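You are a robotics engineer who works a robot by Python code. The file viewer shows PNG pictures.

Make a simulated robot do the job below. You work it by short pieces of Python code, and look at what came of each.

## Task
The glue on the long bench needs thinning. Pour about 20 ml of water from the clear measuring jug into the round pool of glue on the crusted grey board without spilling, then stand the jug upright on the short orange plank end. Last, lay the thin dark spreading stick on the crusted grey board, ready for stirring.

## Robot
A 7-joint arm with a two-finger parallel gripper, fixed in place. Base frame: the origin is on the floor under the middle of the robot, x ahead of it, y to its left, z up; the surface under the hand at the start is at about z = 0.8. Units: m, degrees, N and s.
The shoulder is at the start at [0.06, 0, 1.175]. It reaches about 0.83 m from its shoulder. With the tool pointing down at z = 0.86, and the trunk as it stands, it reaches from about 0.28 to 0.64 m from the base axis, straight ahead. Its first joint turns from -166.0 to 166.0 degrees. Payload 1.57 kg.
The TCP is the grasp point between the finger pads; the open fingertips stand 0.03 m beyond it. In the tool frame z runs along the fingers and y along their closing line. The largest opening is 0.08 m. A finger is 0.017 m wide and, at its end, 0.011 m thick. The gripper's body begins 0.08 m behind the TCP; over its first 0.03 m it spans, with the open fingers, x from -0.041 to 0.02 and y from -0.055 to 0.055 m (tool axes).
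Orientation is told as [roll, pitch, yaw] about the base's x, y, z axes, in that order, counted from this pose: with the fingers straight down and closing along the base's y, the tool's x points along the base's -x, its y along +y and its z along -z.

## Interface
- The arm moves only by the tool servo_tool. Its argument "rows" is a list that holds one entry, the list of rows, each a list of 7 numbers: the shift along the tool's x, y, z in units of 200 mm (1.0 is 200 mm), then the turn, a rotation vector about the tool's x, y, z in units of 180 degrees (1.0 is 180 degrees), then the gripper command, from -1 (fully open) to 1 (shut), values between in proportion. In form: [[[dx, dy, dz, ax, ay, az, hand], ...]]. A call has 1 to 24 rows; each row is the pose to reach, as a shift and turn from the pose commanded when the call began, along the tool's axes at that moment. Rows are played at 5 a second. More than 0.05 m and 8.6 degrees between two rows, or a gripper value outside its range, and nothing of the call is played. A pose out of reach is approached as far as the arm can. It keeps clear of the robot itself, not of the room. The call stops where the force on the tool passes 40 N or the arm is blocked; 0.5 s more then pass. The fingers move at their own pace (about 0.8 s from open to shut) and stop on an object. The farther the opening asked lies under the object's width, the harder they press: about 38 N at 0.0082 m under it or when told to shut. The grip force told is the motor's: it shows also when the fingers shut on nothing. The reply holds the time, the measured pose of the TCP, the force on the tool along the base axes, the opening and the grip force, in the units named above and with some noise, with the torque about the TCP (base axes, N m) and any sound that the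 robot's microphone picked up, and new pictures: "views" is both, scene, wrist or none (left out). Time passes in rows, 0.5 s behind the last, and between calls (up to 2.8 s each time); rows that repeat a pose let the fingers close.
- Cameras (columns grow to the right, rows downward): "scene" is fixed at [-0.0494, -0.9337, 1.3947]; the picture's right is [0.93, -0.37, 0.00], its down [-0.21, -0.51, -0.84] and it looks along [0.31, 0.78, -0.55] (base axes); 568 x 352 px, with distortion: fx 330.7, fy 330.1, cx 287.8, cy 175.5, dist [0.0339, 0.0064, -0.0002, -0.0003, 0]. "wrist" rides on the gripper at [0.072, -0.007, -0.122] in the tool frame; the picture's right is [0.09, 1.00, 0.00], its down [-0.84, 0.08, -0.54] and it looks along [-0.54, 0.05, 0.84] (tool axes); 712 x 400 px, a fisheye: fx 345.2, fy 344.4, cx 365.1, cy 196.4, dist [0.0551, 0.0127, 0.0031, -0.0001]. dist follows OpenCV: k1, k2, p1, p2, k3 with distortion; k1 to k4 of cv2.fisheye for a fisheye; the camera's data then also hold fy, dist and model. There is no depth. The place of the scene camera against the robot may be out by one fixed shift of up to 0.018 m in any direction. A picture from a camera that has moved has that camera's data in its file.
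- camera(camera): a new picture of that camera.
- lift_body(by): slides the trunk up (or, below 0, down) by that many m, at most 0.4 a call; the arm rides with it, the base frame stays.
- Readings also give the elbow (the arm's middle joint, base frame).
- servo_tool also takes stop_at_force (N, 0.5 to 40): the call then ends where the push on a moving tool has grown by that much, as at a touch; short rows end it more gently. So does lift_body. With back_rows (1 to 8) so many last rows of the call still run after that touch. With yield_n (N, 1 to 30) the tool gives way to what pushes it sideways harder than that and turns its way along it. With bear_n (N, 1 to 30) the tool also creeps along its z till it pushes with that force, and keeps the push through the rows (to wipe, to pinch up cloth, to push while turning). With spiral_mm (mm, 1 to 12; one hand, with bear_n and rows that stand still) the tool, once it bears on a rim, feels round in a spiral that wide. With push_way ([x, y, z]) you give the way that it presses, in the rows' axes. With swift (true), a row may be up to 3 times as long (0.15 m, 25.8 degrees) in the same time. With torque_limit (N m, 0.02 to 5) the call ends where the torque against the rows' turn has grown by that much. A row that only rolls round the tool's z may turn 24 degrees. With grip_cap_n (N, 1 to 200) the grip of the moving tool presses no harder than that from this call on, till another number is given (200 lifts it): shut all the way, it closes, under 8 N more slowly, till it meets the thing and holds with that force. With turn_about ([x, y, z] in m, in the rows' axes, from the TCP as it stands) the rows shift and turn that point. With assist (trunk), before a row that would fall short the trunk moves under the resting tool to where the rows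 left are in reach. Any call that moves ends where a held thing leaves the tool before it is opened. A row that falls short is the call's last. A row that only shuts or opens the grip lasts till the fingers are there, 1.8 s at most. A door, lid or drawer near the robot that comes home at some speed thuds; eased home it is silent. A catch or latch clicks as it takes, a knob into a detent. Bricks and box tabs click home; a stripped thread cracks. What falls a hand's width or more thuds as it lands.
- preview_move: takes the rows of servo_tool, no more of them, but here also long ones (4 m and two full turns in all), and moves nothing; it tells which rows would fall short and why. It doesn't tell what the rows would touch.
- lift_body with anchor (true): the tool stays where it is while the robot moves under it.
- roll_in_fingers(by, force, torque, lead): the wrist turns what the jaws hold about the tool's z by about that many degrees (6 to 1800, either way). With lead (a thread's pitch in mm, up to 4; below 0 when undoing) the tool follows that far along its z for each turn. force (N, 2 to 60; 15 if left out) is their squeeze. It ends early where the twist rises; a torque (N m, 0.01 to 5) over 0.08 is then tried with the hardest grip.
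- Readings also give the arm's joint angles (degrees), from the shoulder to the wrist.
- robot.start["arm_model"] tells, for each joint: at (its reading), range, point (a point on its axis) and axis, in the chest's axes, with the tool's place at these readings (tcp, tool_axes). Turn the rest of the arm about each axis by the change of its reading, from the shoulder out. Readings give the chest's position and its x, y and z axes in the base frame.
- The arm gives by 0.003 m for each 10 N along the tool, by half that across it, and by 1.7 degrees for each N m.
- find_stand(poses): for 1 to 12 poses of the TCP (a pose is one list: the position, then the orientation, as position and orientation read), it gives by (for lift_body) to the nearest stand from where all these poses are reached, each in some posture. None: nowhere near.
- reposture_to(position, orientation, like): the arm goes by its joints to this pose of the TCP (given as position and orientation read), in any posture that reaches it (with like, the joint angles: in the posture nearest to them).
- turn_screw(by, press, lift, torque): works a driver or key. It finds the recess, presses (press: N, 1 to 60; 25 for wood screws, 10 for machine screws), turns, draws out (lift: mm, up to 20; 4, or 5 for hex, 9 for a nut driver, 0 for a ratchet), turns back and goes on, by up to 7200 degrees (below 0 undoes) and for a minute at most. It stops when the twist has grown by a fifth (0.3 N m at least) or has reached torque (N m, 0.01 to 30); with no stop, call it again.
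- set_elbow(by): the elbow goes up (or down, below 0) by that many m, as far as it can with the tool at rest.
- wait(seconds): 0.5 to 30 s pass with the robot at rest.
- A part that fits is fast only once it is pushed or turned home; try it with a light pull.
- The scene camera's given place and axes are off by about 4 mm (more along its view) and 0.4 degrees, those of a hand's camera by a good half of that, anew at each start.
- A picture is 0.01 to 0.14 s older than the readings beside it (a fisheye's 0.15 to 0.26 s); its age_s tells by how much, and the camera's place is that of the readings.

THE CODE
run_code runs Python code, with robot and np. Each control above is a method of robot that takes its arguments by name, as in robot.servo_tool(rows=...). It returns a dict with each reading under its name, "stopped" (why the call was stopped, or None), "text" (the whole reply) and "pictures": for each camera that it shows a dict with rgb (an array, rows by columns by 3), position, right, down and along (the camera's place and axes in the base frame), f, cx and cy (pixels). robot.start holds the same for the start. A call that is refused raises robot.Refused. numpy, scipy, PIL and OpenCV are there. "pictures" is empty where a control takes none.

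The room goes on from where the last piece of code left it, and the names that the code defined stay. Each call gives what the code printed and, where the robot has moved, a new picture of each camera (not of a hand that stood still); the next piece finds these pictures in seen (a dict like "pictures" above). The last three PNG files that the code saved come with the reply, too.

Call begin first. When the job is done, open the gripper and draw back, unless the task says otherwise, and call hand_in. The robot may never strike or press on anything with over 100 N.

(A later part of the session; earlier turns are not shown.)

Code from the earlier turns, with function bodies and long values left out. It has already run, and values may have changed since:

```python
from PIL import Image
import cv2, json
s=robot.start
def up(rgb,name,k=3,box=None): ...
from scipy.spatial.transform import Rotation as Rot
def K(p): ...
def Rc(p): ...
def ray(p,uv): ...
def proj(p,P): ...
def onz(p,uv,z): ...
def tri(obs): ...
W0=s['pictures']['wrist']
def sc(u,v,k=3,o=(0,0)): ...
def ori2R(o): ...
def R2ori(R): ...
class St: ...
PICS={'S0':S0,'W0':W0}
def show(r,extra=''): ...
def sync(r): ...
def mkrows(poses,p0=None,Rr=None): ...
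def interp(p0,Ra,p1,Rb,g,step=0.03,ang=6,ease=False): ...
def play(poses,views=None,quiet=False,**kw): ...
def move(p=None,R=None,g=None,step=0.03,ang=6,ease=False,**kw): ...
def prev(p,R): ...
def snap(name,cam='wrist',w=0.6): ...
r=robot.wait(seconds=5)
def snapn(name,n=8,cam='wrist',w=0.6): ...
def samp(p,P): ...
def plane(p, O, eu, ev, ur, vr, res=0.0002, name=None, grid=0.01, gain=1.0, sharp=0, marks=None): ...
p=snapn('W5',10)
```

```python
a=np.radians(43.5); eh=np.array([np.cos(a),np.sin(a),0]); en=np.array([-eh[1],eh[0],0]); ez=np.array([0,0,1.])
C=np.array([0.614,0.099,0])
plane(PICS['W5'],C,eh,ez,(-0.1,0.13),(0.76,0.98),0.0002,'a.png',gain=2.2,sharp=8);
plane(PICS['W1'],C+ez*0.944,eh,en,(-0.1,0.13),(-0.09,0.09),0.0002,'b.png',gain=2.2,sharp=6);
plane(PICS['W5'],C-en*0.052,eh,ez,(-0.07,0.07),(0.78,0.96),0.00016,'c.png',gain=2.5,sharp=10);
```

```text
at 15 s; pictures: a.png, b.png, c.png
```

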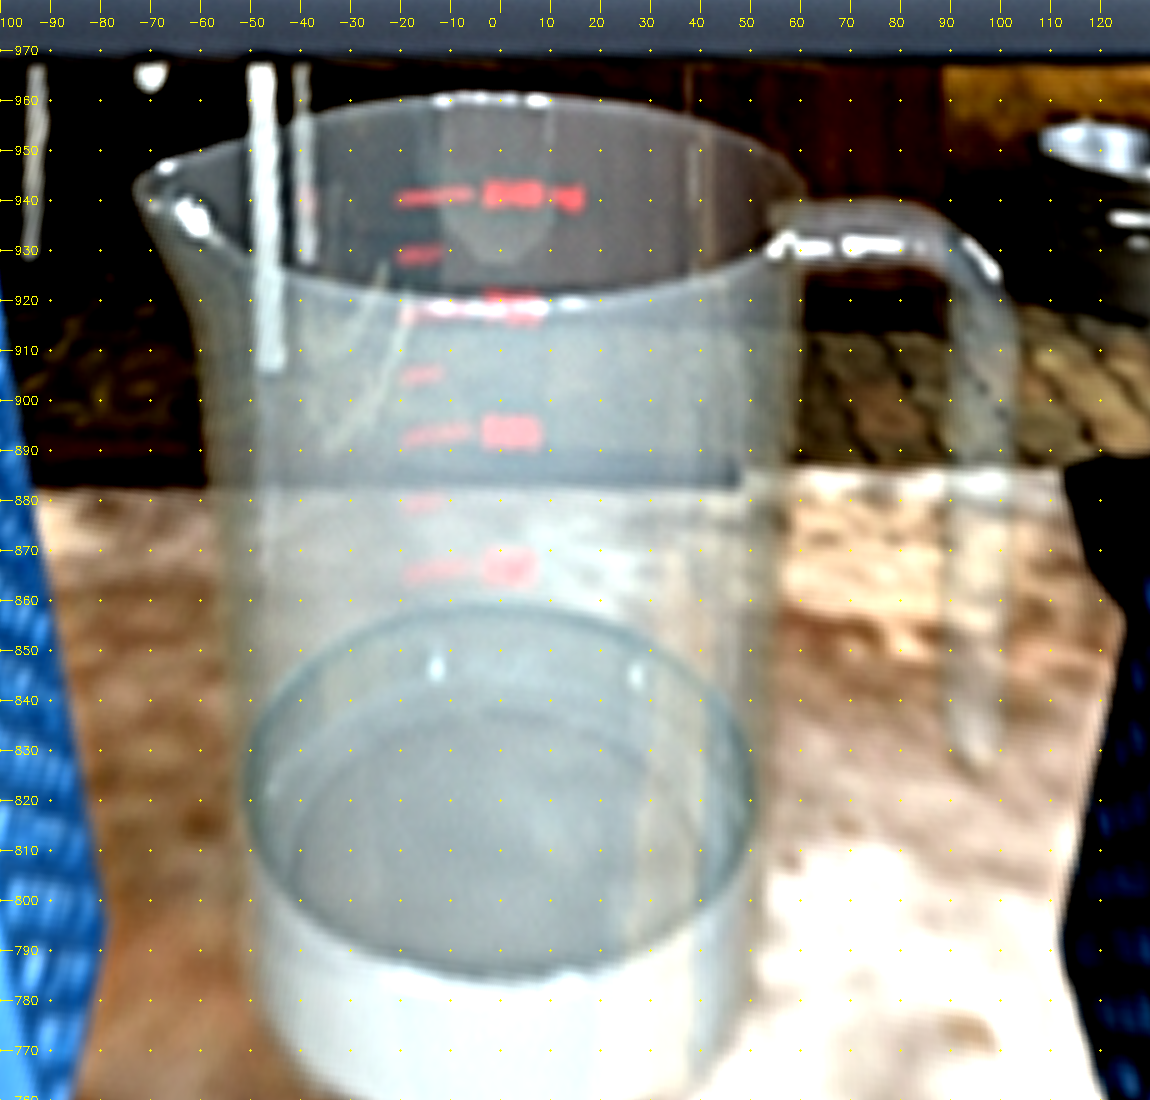

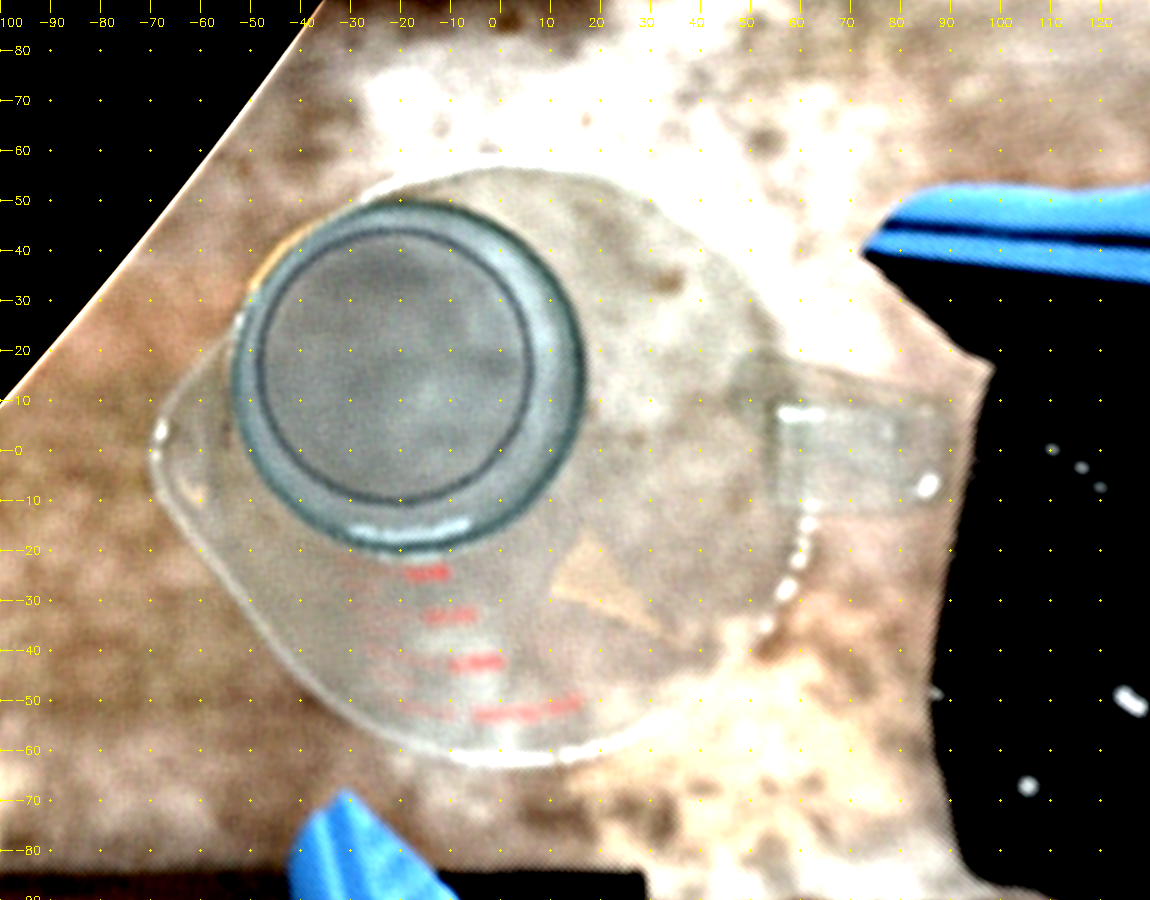

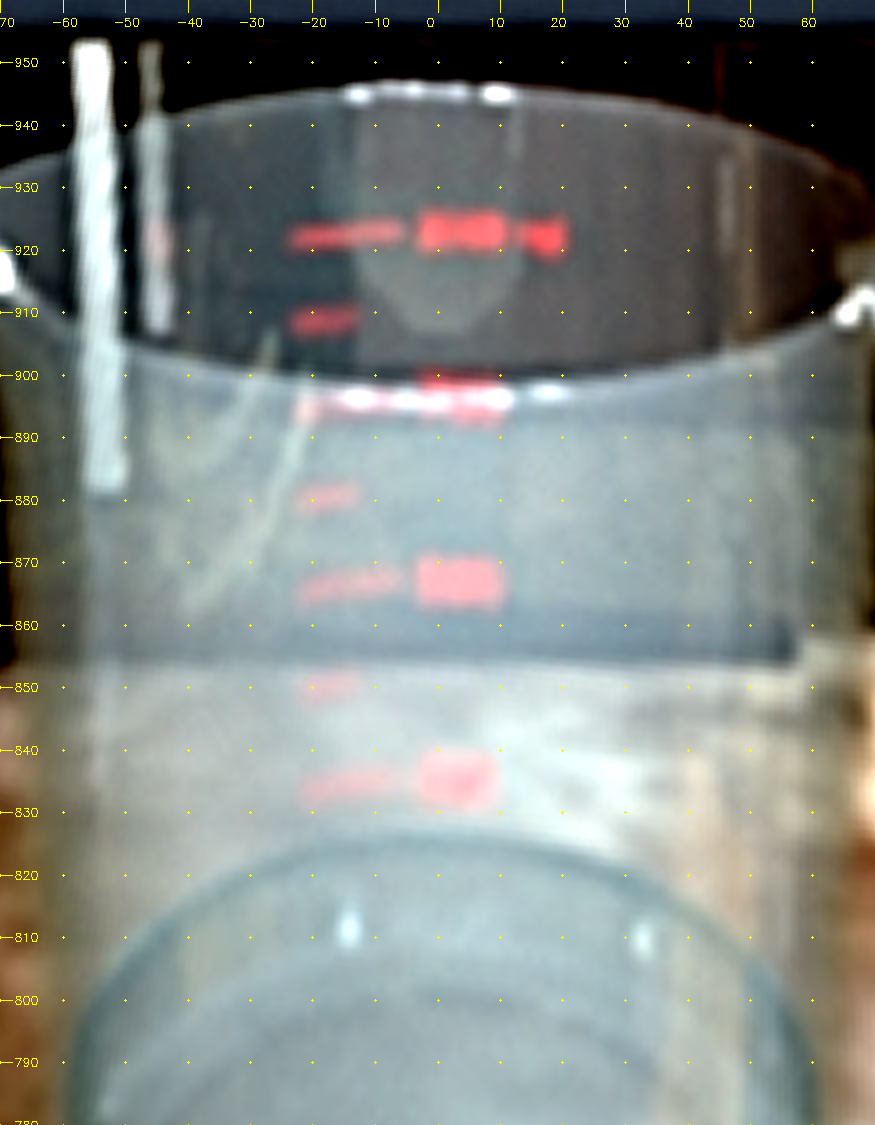

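```python
move([0.47,0.23,1.09],[0,0,-20])
move([0.42,0.10,1.12],[0,12,0])
p=snapn('W6',3); up(p['rgb'],'a.png',2)
move([0.52,-0.14,1.05],[0,0,0])
p=snapn('W7',3); up(p['rgb'],'b.png',2)
move([0.30,-0.30,1.08],[0,15,-45])
p=snapn('W8',3); up(p['rgb'],'c.png',2)
```

```text
t 16.6 pos [0.4723, 0.2297, 1.0896] ori [0.4, -0.2, -20.0] F [0.1, 0.1, 0.6] T [-0.01, -0.02, 0.02] gap 0.0801 gf 0.0 q [13.7, 102.7, -79.3, 82.8, 101.3, -101.6, 91.6] elb [0.3508, -0.0414, 1.2472] chest 1.1748  
 t 18.0 pos [0.4202, 0.1003, 1.1188] ori [0.1, 11.5, 0.0] F [0.8, -0.3, 0.4] T [-0.03, 0.02, 0.04] gap 0.0801 gf 0.0 q [36.3, 106.0, -75.0, 95.2, 118.6, -107.7, 65.9] elb [0.3078, -0.1471, 1.264] chest 1.172  
 t 20.8 pos [0.5186, -0.1417, 1.0484] ori [0.2, -0.3, 0.0] F [0.5, 0.7, 0.2] T [0.0, 0.01, -0.01] gap 0.0801 gf 0.1 q [59.0, 99.3, -82.5, 82.4, 98.4, -98.3, 24.6] elb [0.239, -0.235, 1.2275] chest 1.1733  
 t 23.9 pos [0.3001, -0.3008, 1.0782] ori [0.4, 14.6, -45.2] F [0.3, 0.2, 0.4] T [0.0, -0.01, -0.02] gap 0.0801 gf 0.1 q [99.2, 107.6, -85.4, 92.8, 117.9, -104.4, 41.7] elb [0.0447, -0.2849, 1.2685] chest 1.1751
at 25 s; pictures: scene, wrist, a.png, b.png, c.png
```

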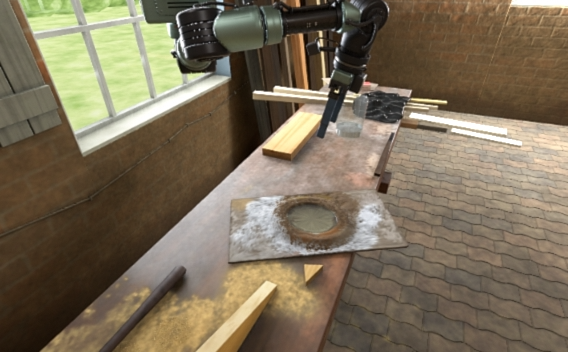

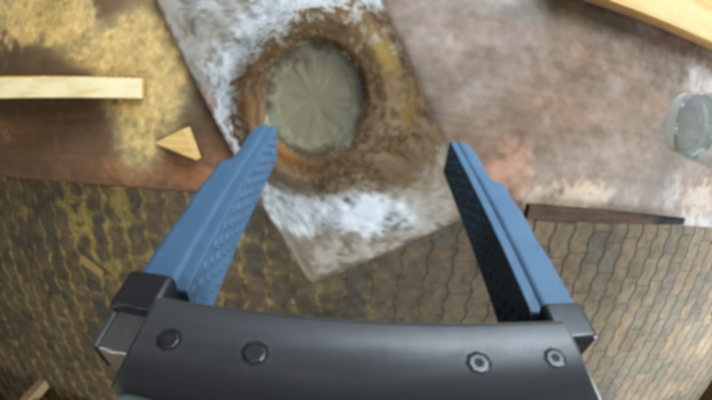

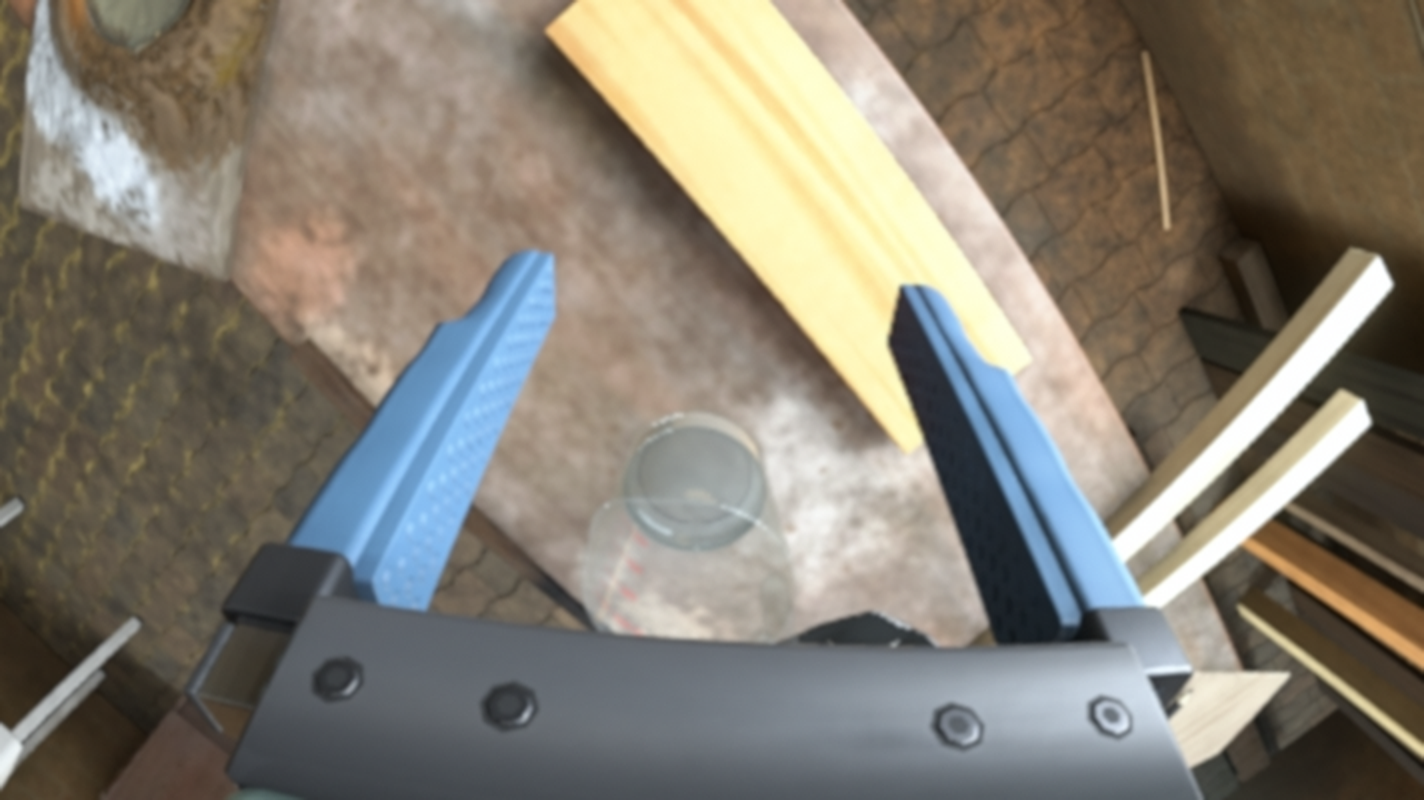

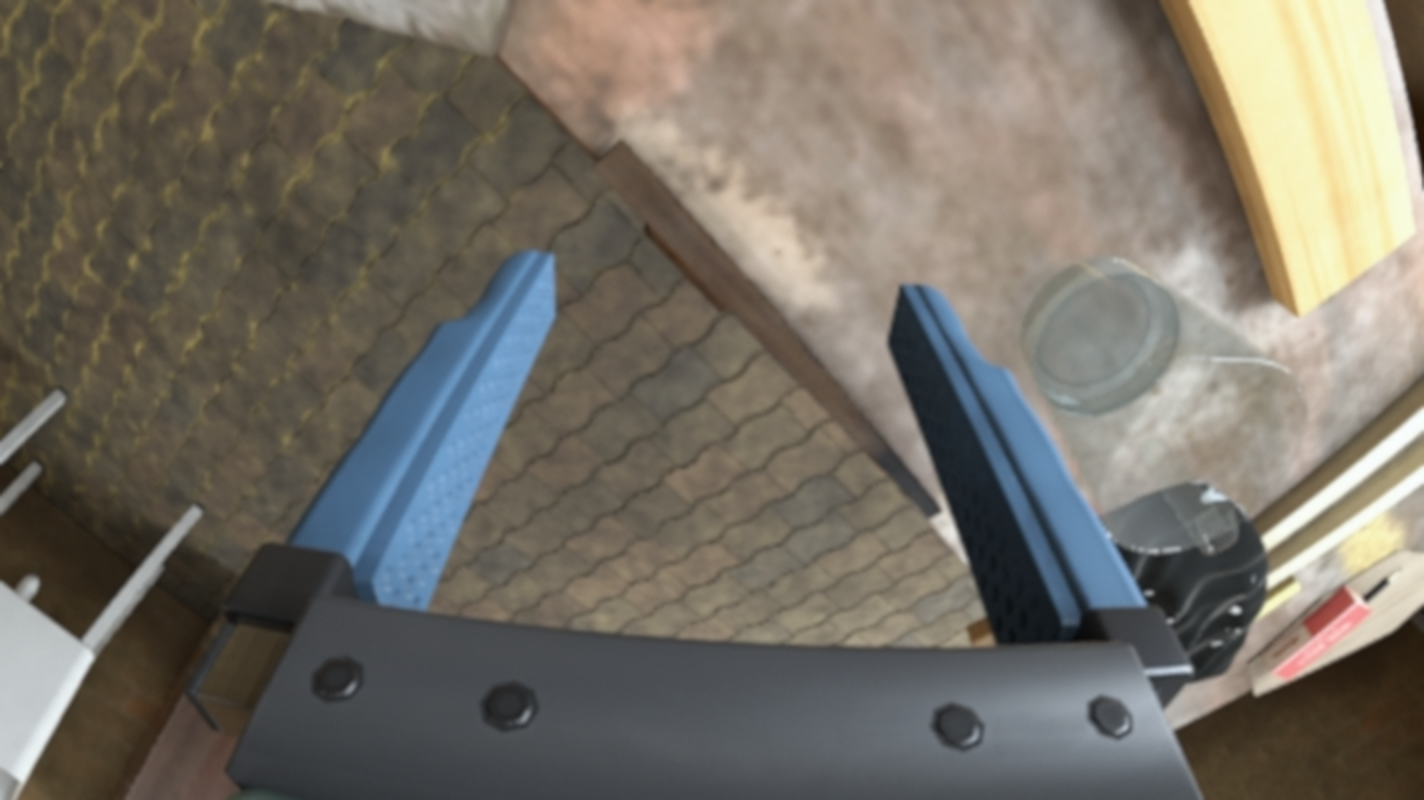

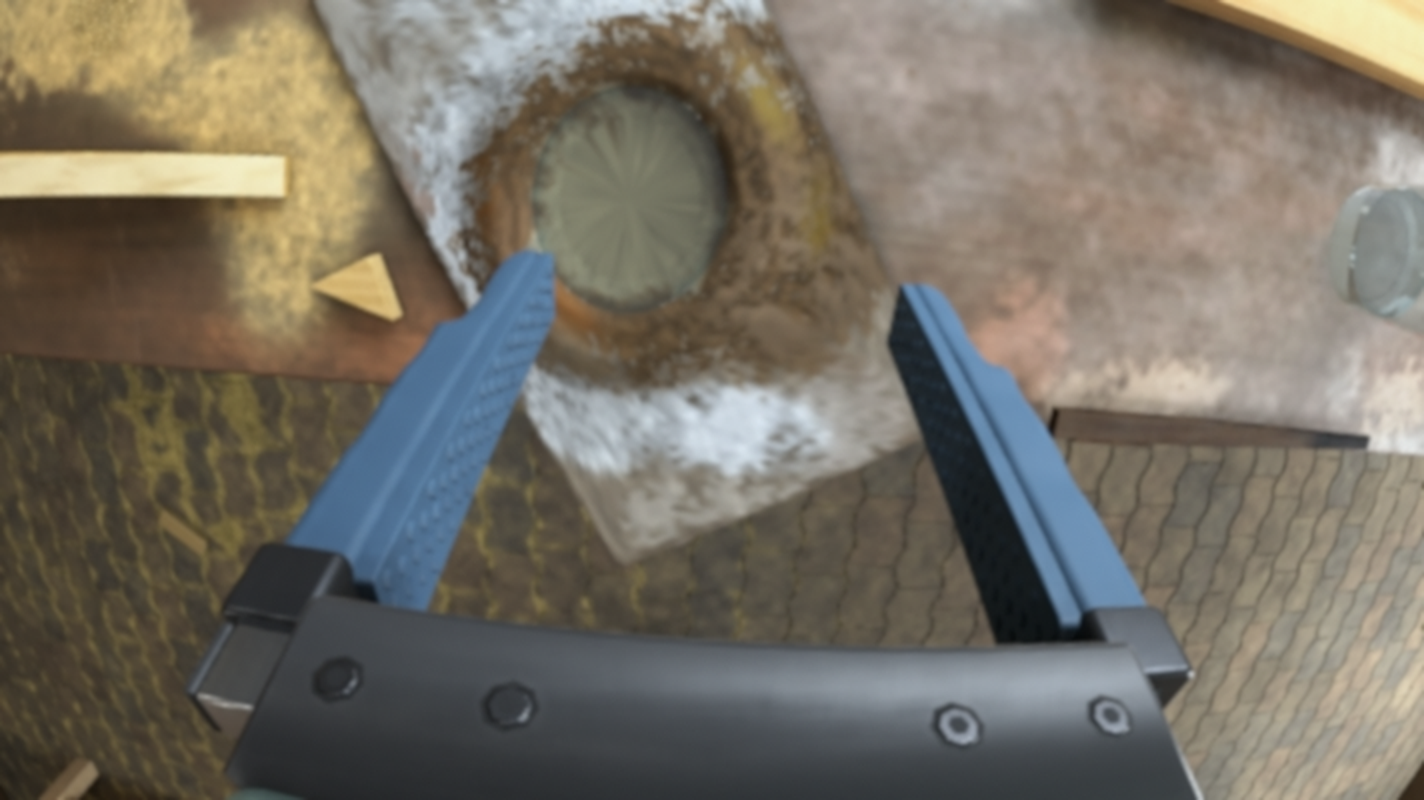

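```python
move([0.25,-0.29,0.95],[0,0,-45])
p=snapn('W9',5); up(p['rgb'],'a.png',2)
move([0.20,-0.24,0.90],[0,-15,-45])
p=snapn('W10',5); up(p['rgb'],'b.png',2)
move([0.17,-0.30,1.05],[0,0,-100])
p=snapn('W11',3); up(p['rgb'],'c.png',2)
```

```text
t 26.0 pos [0.251, -0.2909, 0.9504] ori [0.2, 0.0, -45.2] F [0.0, 0.4, -0.4] T [0.02, 0.0, -0.03] gap 0.0801 gf 0.1 q [117.0, 98.2, -94.3, 121.1, 94.9, -82.0, 48.6] elb [-0.049, -0.2785, 1.2119] chest 1.1728  
 t 27.6 pos [0.2019, -0.2394, 0.8979] ori [0.2, -15.2, -45.1] F [0.2, 0.4, 0.2] T [0.04, 0.05, -0.02] gap 0.0801 gf 0.0 q [135.2, 93.1, -106.2, 146.7, 64.6, -70.6, 61.0] elb [-0.1322, -0.2323, 1.1794] chest 1.1729  
 t 30.5 pos [0.1698, -0.3003, 1.0478] ori [0.3, 0.4, -100.1] F [-0.2, 0.7, 0.5] T [0.0, -0.02, 0.02] gap 0.0801 gf 0.1 q [134.8, 105.0, -78.7, 124.0, 109.0, -90.5, 90.9] elb [-0.1232, -0.225, 1.2614] chest 1.178
at 31 s; pictures: scene, wrist, a.png, b.png, c.png
```

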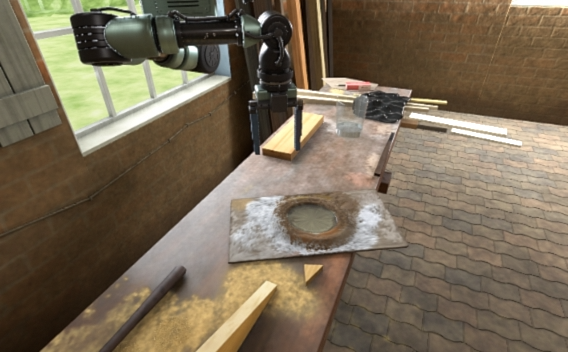

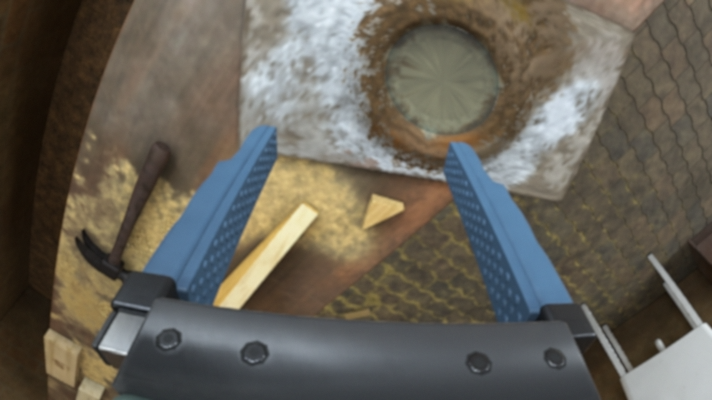

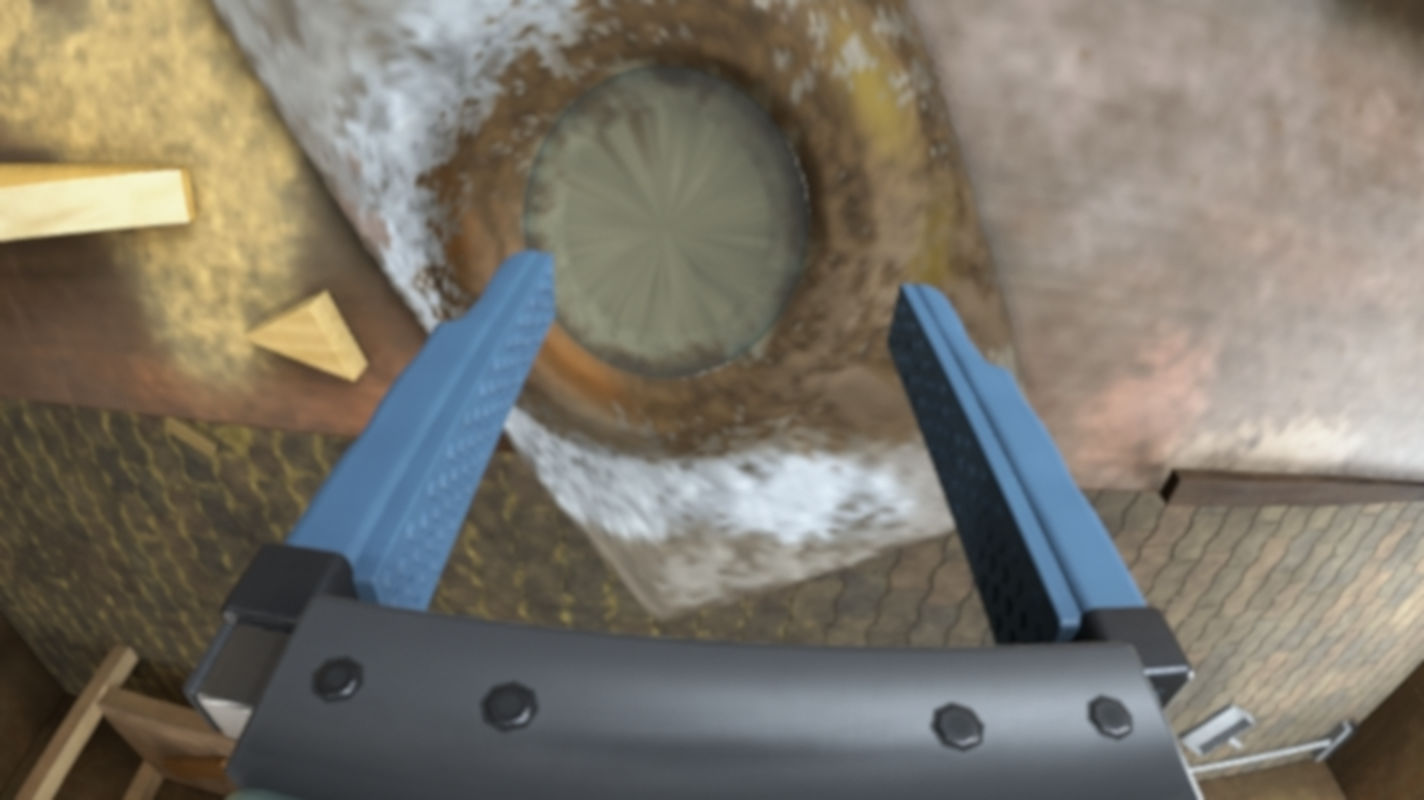

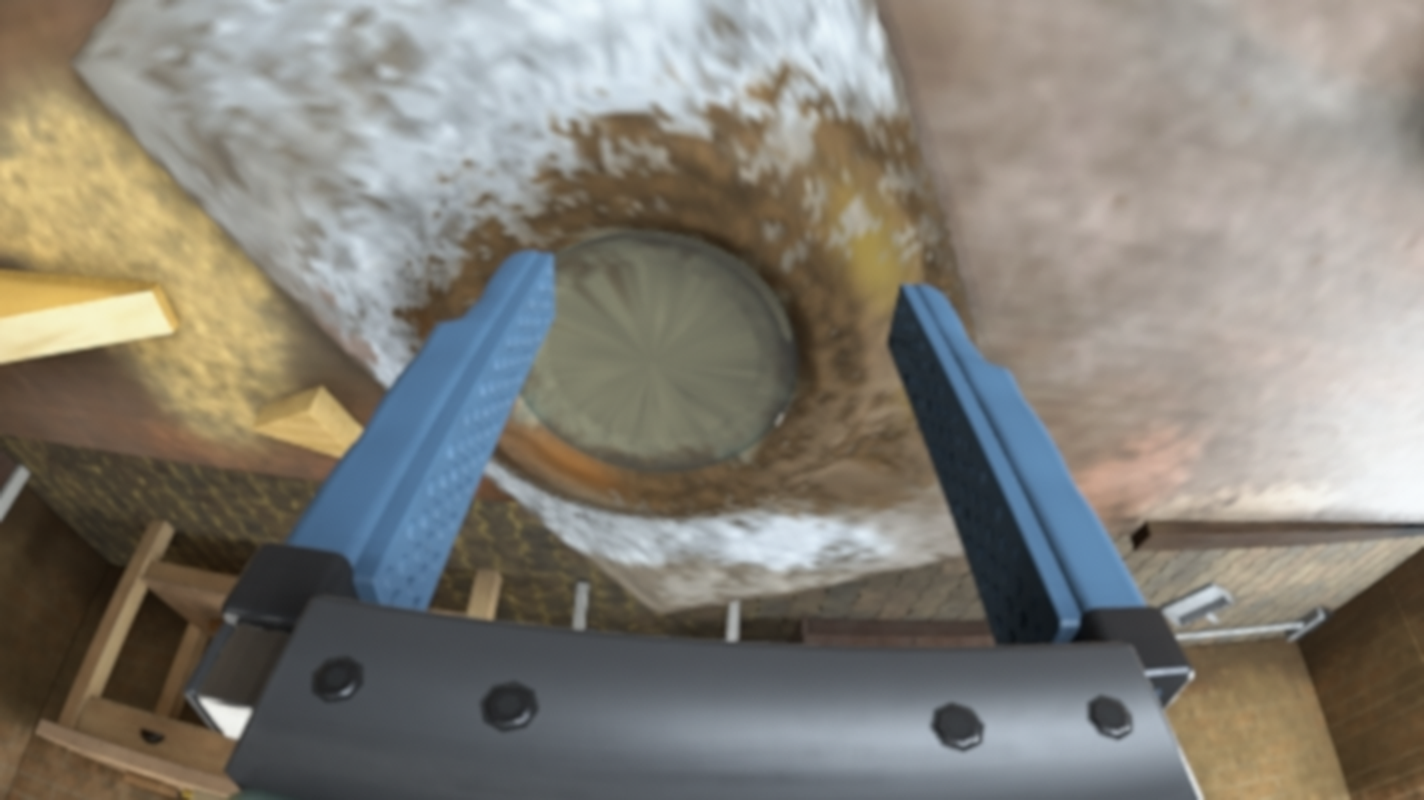

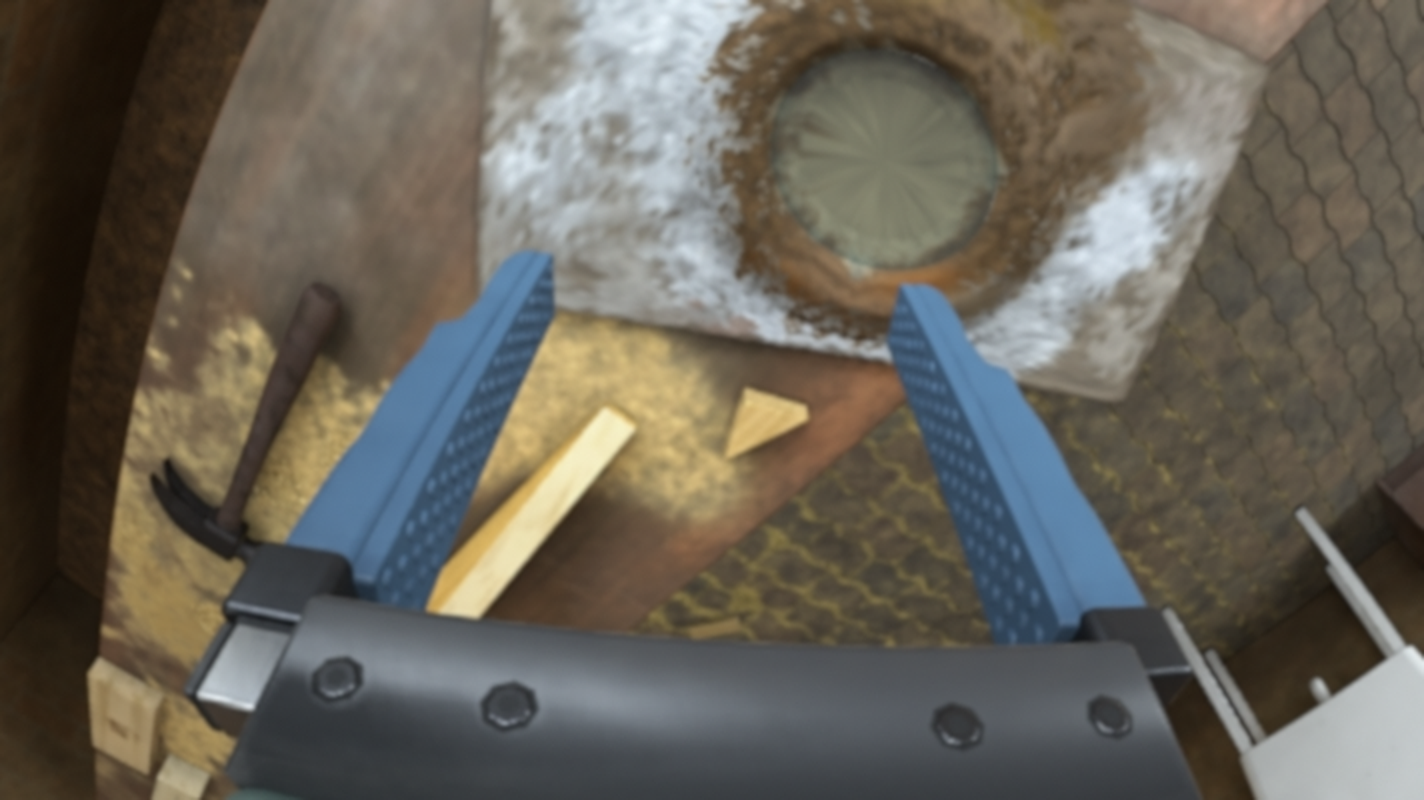

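```python
P=PICS
print('pool c',tri([(P['W8'],sc(630,202,2)),(P['W9'],sc(664,228,2)),(P['W10'],sc(651,362,2)),(P['W11'],sc(885,162,2))]))
print('board far corner',tri([(P['W8'],sc(625,563,2)),(P['W9'],sc(660,617,2)),(P['W10'],sc(664,614,2)),(P['W11'],sc(1123,402,2))]))
print('board corner2',tri([(P['W7'],sc(497,55,2)),(P['W6'],sc(228,280,2)),(P['W11'],sc(1268,68,2))]))
print('stick near top corner',tri([(P['W7'],sc(622,141,2)),(P['W8'],sc(1058,408,2)),(P['W9'],sc(1178,470,2)),(P['W10'],sc(1148,522,2)),(P['W1'],sc(290,4,2.3))]))
print('tri tip',tri([(P['W8'],sc(313,288,2)),(P['W9'],sc(247,337,2)),(P['W10'],sc(254,429,2)),(P['W11'],sc(728,459,2))]))
ex=np.array([1.,0,0]);ey=np.array([0,1.,0])
plane(P['W9'],[0,0,0.808],ex,ey,(0.12,0.42),(-0.47,-0.17),0.0003,'a.png',grid=0.02,sharp=6);
plane(P['W11'],[0,0,0.803],ex,ey,(-0.02,0.54),(-0.54,-0.12),0.0005,'b.png',grid=0.02,sharp=4);
plane(P['W7'],[0,0,0.803],ex,ey,(0.45,0.85),(-0.30,0.10),0.0004,'c.png',grid=0.02,sharp=4);
```

```text
pool c (array([ 0.25  , -0.3213,  0.8097]), [array([ 1.1, -0.5]), array([0.4, 0.1]), array([2.2, 0.2]), array([-1.8,  2.5])])
board far corner (array([ 0.4254, -0.4886,  0.8079]), [array([0.9, 0.1]), array([0.4, 1.3]), array([ 0.1, -0.1]), array([-1.7,  0.1])])
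board corner2 (array([ 0.485 , -0.2614,  0.8132]), [array([ 1.2, -0.6]), array([0.1, 0.1]), array([0.4, 1.2])])
stick near top corner (array([ 0.5303, -0.1947,  0.8073]), [array([2.5, 0.7]), array([-1.5,  0.7]), array([-1.8,  1.5]), array([0.1, 3.2]), array([ 3.3, -2.3])])
tri tip (array([ 0.1501, -0.5053,  0.8173]), [array([ 1.5, -0.5]), array([-0.2,  0.3]), array([1.5, 0.1]), array([-1.6,  1.7])])
at 31 s; pictures: a.png, b.png, c.png
```

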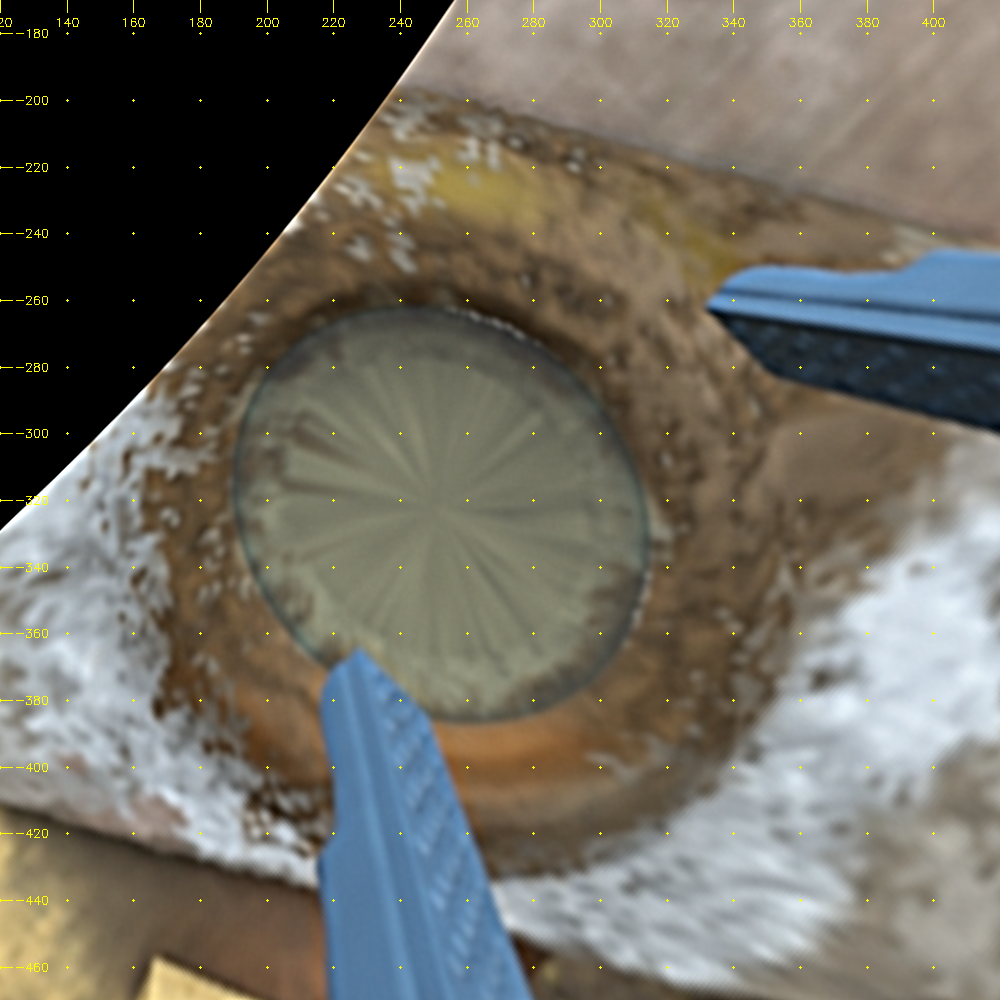

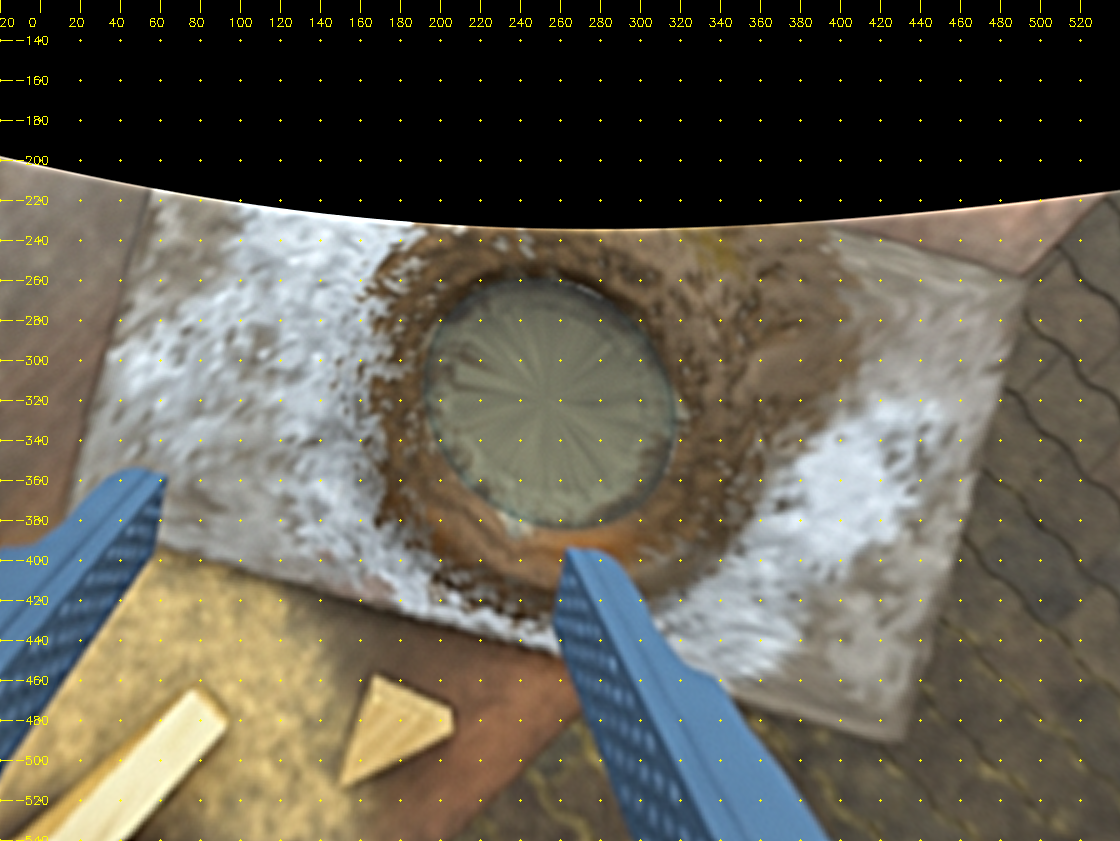

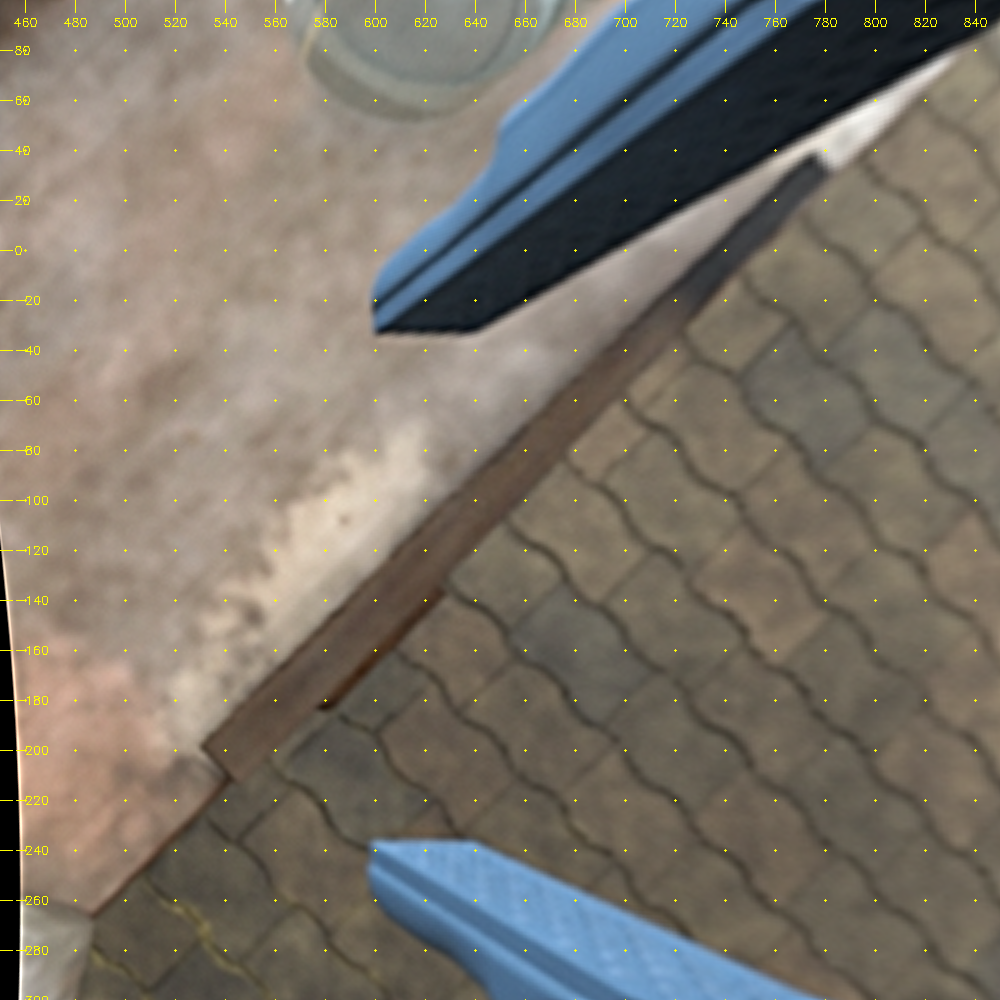

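```python
ms=[]
for i in range(6):
    r=robot.wait(seconds=30); ms.append(r['mean force'])
print(r.keys()); print(np.array(ms), np.std(ms,0))
am=s['arm_model']; AT=np.array(am['at']); PT=np.array(am['point']); AX=np.array(am['axis']); AX/=np.linalg.norm(AX,axis=1)[:,None]; RG=np.array(am['range'])
TA=np.array(am['tool_axes']).T
def fk(q,cz=1.1747,full=False):
    R=np.eye(3); t=np.zeros(3); pts=[]; axs=[]
    for i in range(7):
        pts.append(R@PT[i]+t); axs.append(R@AX[i])
        Ri=Rot.from_rotvec(AX[i]*np.radians(q[i]-AT[i])).as_matrix()
        t=R@(PT[i]-Ri@PT[i])+t; R=R@Ri
    o=np.array([0,0,cz]); p=R@np.array(am['tcp'])+t+o
    if full: return p,R@TA,np.array(pts)+o,np.array(axs)
    return p,R@TA
p_,R_=fk(r['joint angles'],r['chest position'][2]); print(p_,R2ori(R_),r['position'],r['orientation'])
print(fk(np.zeros(7),full=True))
```

```text
dict_keys(['stopped', 'text', 'clock', 'position', 'orientation', 'ft_force', 'mean force', 'wrist_torque', 'finger_gap', 'gripper_force', 'joint angles', 'elbow', 'trunk travel left (down, up)', 'chest position', 'chest axes', 'pictures'])
[[-0.02 -0.02 -0.03]
 [-0.01  0.   -0.05]
 [-0.01  0.02  0.02]
 [ 0.   -0.01 -0.01]
 [ 0.01 -0.01  0.01]
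 [-0.01 -0.02  0.  ]] [0.0094 0.0137 0.0238]
[ 0.1705 -0.3004  1.0491] [  0.1914   0.2743 -99.922 ] [0.1698, -0.3003, 1.0475] [0.3, 0.3, -100.1]
(array([0.0599, 0.0001, 0.3497]), array([[-1.    , -0.0002, -0.0001],
       [-0.0002,  1.    ,  0.    ],
       [ 0.0001,  0.    , -1.    ]]), array([[0.06  , 0.    , 1.2647],
       [0.06  , 0.    , 1.1747],
       [0.06  , 0.0001, 1.0847],
       [0.0902, 0.0001, 0.8747],
       [0.0599, 0.0001, 0.7787],
       [0.0599, 0.    , 0.5747],
       [0.0599, 0.    , 0.5047]]), array([[ 0.    ,  0.    , -1.    ],
       [ 0.    , -1.    ,  0.    ],
       [-0.0001, -0.    , -1.    ],
       [ 0.    , -1.    ,  0.    ],
       [-0.0002, -0.    , -1.    ],
       [ 0.0001, -1.    ,  0.    ],
       [-0.0001,  0.    , -1.    ]]))
at 211 s; pictures: scene, wrist
```

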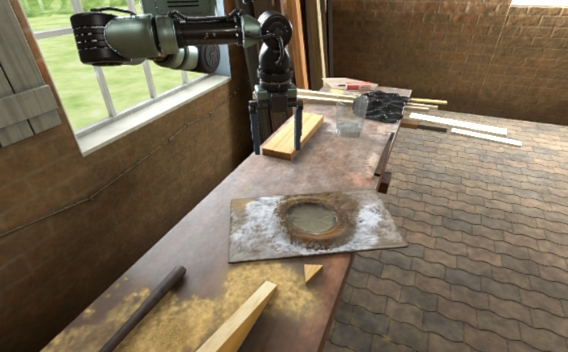

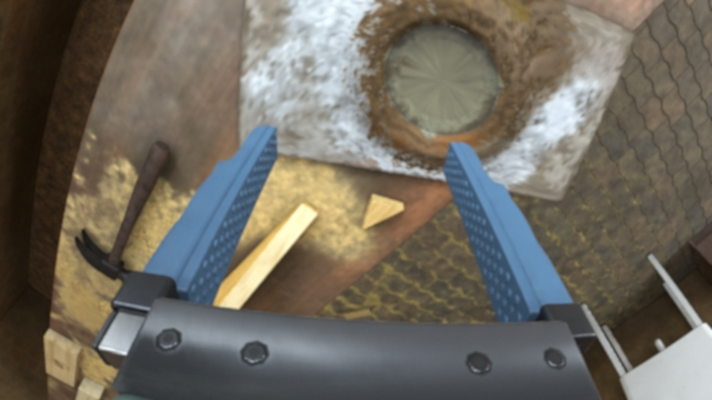

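```python
def ik(p,R,q0,cz,w=0.0,it=100):
    q=np.array(q0,float)
    for k in range(it):
        pp,RR,pts,axs=fk(q,cz,True)
        e=np.r_[p-pp,0.3*Rot.from_matrix(R@RR.T).as_rotvec()]
        J=np.vstack([np.cross(axs,pp-pts).T,0.3*axs.T])
        Ji=J.T@np.linalg.inv(J@J.T+1e-4*np.eye(6))
        dq=Ji@e
        if w and k<it-15:
            mid=RG.mean(1); hw=(RG[:,1]-RG[:,0])/2; x=(q-mid)/hw
            dq+=(np.eye(7)-np.linalg.pinv(J)@J)@(-w*x**5)
        dq*=min(1,0.3/max(np.abs(dq).max(),1e-9))
        q=np.clip(q+np.degrees(dq),RG[:,0],RG[:,1])
        if not w and np.linalg.norm(e)<1e-4: break
    pp,RR,pts,axs=fk(q,cz,True)
    return q,np.linalg.norm(np.r_[p-pp,0.3*Rot.from_matrix(R@RR.T).as_rotvec()]),pts
def ikall(p,R,cz,n=14):
    out=[];rng=np.random.default_rng(0)
    for i in range(n):
        q,e,pts=ik(np.array(p),R,RG[:,0]+rng.random(7)*(RG[:,1]-RG[:,0]),cz,0.3,70)
        if e<1e-3 and not any(np.abs(q-o[0]).max()<20 for o in out): out.append((q,pts))
    for q,pts in out: print('   q',np.round(q),'margin',round(np.minimum(q-RG[:,0],RG[:,1]-q).min()),'elbow',np.round(pts[3],2),'wrist',np.round(pts[5],2))
    return out
def Rside(hdeg,beta):
    a=np.radians(hdeg); f=-np.array([np.cos(a),np.sin(a),0]); b=np.radians(beta)
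    z=f*np.cos(b)-ez*np.sin(b); x=f*np.sin(b)+ez*np.cos(b)
    return np.c_[x,np.cross(z,x),z]
def hd(d): return np.array([np.cos(np.radians(d)),np.sin(np.radians(d)),0])
print('top grasp'); ikall(C+0.095*eh+0.915*ez,ori2R([0,-20,43.5]),1.175)
for h in(90,120,150):
  for cz in (1.175,1.3):
    print(h,cz,'grasp'); ikall(np.array([0.45,-0.09,0.93])+0.09*hd(h),Rside(h,8),cz)
    print(h,cz,'pour'); ikall(np.array([0.25,-0.32,1.0])+0.06*hd(h),Rside(h,86),cz)
```

```text
top grasp
   q [-33.  87.  96.  43. 104.  72. 122.] margin 37 elbow [0.33 0.14 1.16] wrist [0.63 0.11 1.13]
   q [   8.   75.  -63.   43. -115.   77.  166.] margin 6 elbow [ 0.35 -0.02  1.11] wrist [0.63 0.11 1.13]
   q [-32.  80.  77.  43. -57. -79. -55.] margin 36 elbow [0.33 0.13 1.13] wrist [0.63 0.11 1.13]
   q [ 10.  78. -73.  43.  74. -73. -13.] margin 41 elbow [ 0.36 -0.02  1.12] wrist [0.63 0.11 1.13]
   q [  10.   89. -101.   43.  -78.   62.  168.] margin 4 elbow [ 0.36 -0.02  1.17] wrist [0.63 0.11 1.13]
90 1.175 grasp
   q [-75.  55.  89.  80.  42.  83.  94.] margin 32 elbow [0.15 0.23 1.  ] wrist [0.45 0.22 0.96]
   q [ 106.  -45. -104.   80. -125.  -91.  -93.] margin 21 elbow [0.15 0.2  0.97] wrist [0.45 0.22 0.96]
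90 1.175 pour
   q [118. 100. -85. 129. -83.  88. 102.] margin 18 elbow [-0.05 -0.27  1.23] wrist [ 0.25 -0.24  1.22]
   q [-13.  99.  84. 129.  81.  86. -26.] margin 18 elbow [0.36 0.04 1.22] wrist [ 0.25 -0.24  1.22]
90 1.3 grasp
   q [116. -47. -92.  54.  46.  90. 113.] margin 19 elbow [0.18 0.18 1.1 ] wrist [0.45 0.22 0.96]
   q [-64.  46.  87.  54.  48.  90. 113.] margin 25 elbow [0.18 0.18 1.09] wrist [0.45 0.22 0.96]
   q [ 117.  -42. -102.   54. -124.  -94.  -70.] margin 21 elbow [0.18 0.17 1.08] wrist [0.45 0.22 0.96]
90 1.3 pour
   q [ 115.   89. -105.  128. -104.   79.  104.] margin 19 elbow [-0.04 -0.28  1.29] wrist [ 0.25 -0.24  1.22]
   q [ -60.  -59.   89.  128.   60. -108.  -87.] margin 7 elbow [-0.04 -0.24  1.15] wrist [ 0.25 -0.24  1.22]
   q [-11.  88. 104. 128. 102.  76. -28.] margin 19 elbow [0.36 0.03 1.28] wrist [ 0.25 -0.24  1.22]
120 1.175 grasp
   q [-114.   50.  112.  117.   57.   51.   81.] margin 30 elbow [-0.01  0.21  0.97] wrist [0.29 0.18 0.96]
   q [  53.  -28.  -72.  117. -104.  -72. -109.] margin 30 elbow [0.   0.12 0.91] wrist [0.29 0.18 0.96]
   q [  74.   10. -118.  117.  -79. -110. -110.] margin 5 elbow [ 0.1  -0.03  0.88] wrist [0.29 0.18 0.96]
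   q [-10.  -5. -26. 117.  93.  98.  68.] margin 17 elbow [0.06 0.01 0.87] wrist [0.29 0.18 0.96]
120 1.175 pour
   q [ 126.   97.  -83.  132.   96.  -90. -113.] margin 15 elbow [-0.09 -0.26  1.21] wrist [ 0.21 -0.25  1.22]
   q [126.  99. -83. 132. -83.  87.  66.] margin 15 elbow [-0.09 -0.26  1.22] wrist [ 0.21 -0.25  1.22]
   q [ -8.  98.  83. 132. -97. -88. 115.] margin 15 elbow [0.36 0.01 1.22] wrist [ 0.21 -0.25  1.22]
120 1.3 grasp
   q [-115.   39.  120.   95.   56.   57.  102.] margin 27 elbow [0.01 0.17 1.06] wrist [0.29 0.18 0.96]
   q [  48.  -23.  -63.   95. -103.  -75.  -87.] margin 40 elbow [0.01 0.09 1.02] wrist [0.29 0.18 0.96]
   q [  75.   13. -125.   95.  -70. -109.  -84.] margin 6 elbow [ 0.1  -0.04  1.  ] wrist [0.29 0.18 0.96]
   q [ -1.  -8. -32.  95.  94.  93.  92.] margin 22 elbow [0.04 0.02 1.  ] wrist [0.29 0.18 0.96]
120 1.3 pour
   q [ 123.   91. -106.  131.   76.  -76. -111.] margin 16 elbow [-0.08 -0.27  1.29] wrist [ 0.21 -0.25  1.22]
   q [ 124.   90. -106.  131. -104.   77.   69.] margin 16 elbow [-0.08 -0.27  1.29] wrist [ 0.21 -0.25  1.22]
   q [ -51.  -59.   88.  131.   61. -106. -122.] margin 7 elbow [-0.08 -0.22  1.15] wrist [ 0.21 -0.25  1.22]
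   q [ -6.  88. 105. 131. -75. -79. 113.] margin 16 elbow [0.36 0.   1.28] wrist [ 0.21 -0.25  1.22]
150 1.175 grasp
   q [-111.   72.  146.  142. -105.   18. -112.] margin 1 elbow [-0.03  0.27  1.06] wrist [0.18 0.07 0.96]
   q [  59.  -66.  -35.  142. -121.    8.  -92.] margin 0 elbow [-0.06  0.23  1.03] wrist [0.18 0.07 0.96]
   q [-115.   70.  145.  142.   71.  -14.   73.] margin 2 elbow [-0.04  0.25  1.05] wrist [0.18 0.07 0.96]
   q [  -9.  -40.  -11.  142.  -76.  -50. -114.] margin 5 elbow [-0.11 -0.02  0.93] wrist [0.18 0.07 0.96]
   q [  9. -43. -21. 142. 103.  38.  62.] margin 5 elbow [-0.12  0.04  0.94] wrist [0.18 0.07 0.96]
   q [ 57. -65. -35. 142.  52.  -6.  96.] margin 1 elbow [-0.07  0.23  1.02] wrist [0.18 0.07 0.96]
150 1.175 pour
   q [131.  95. -82. 129. -83.  89.  28.] margin 18 elbow [-0.11 -0.24  1.21] wrist [ 0.18 -0.28  1.22]
   q [ 131.   93.  -82.  129.   96.  -91. -151.] margin 18 elbow [-0.11 -0.25  1.2 ] wrist [ 0.18 -0.28  1.22]
   q [   1.  101.   85.  129.   82.   88. -100.] margin 18 elbow [ 0.35 -0.03  1.23] wrist [ 0.18 -0.28  1.22]
   q [  1.  99.  84. 129. -97. -89.  80.] margin 18 elbow [ 0.36 -0.03  1.23] wrist [ 0.18 -0.28  1.22]
150 1.3 grasp
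   q [  73.  -61.  -25.  117.  -67.   27. -144.] margin 5 elbow [0.   0.24 1.13] wrist [0.18 0.07 0.96]
   q [ 70. -59. -26. 117. 118. -24.  33.] margin 7 elbow [-0.01  0.23  1.12] wrist [0.18 0.07 0.96]
150 1.3 pour
   q [ 128.   93. -107.  128.   80.  -71. -149.] margin 19 elbow [-0.1  -0.25  1.31] wrist [ 0.18 -0.28  1.22]
   q [ 129.   90. -106.  128. -101.   74.   30.] margin 19 elbow [-0.11 -0.25  1.29] wrist [ 0.18 -0.28  1.22]
   q [ -46.  -59.   89.  128. -117.  104.   20.] margin 7 elbow [-0.1  -0.21  1.15] wrist [ 0.18 -0.28  1.22]
   q [   1.   80.  101.  128.  108.   89. -100.] margin 19 elbow [ 0.35 -0.03  1.24] wrist [ 0.18 -0.28  1.22]
   q [  2.  87. 104. 128. -75. -81.  78.] margin 19 elbow [ 0.36 -0.04  1.28] wrist [ 0.18 -0.28  1.22]
at 211 s; pictures: none, as the robot has not moved
```

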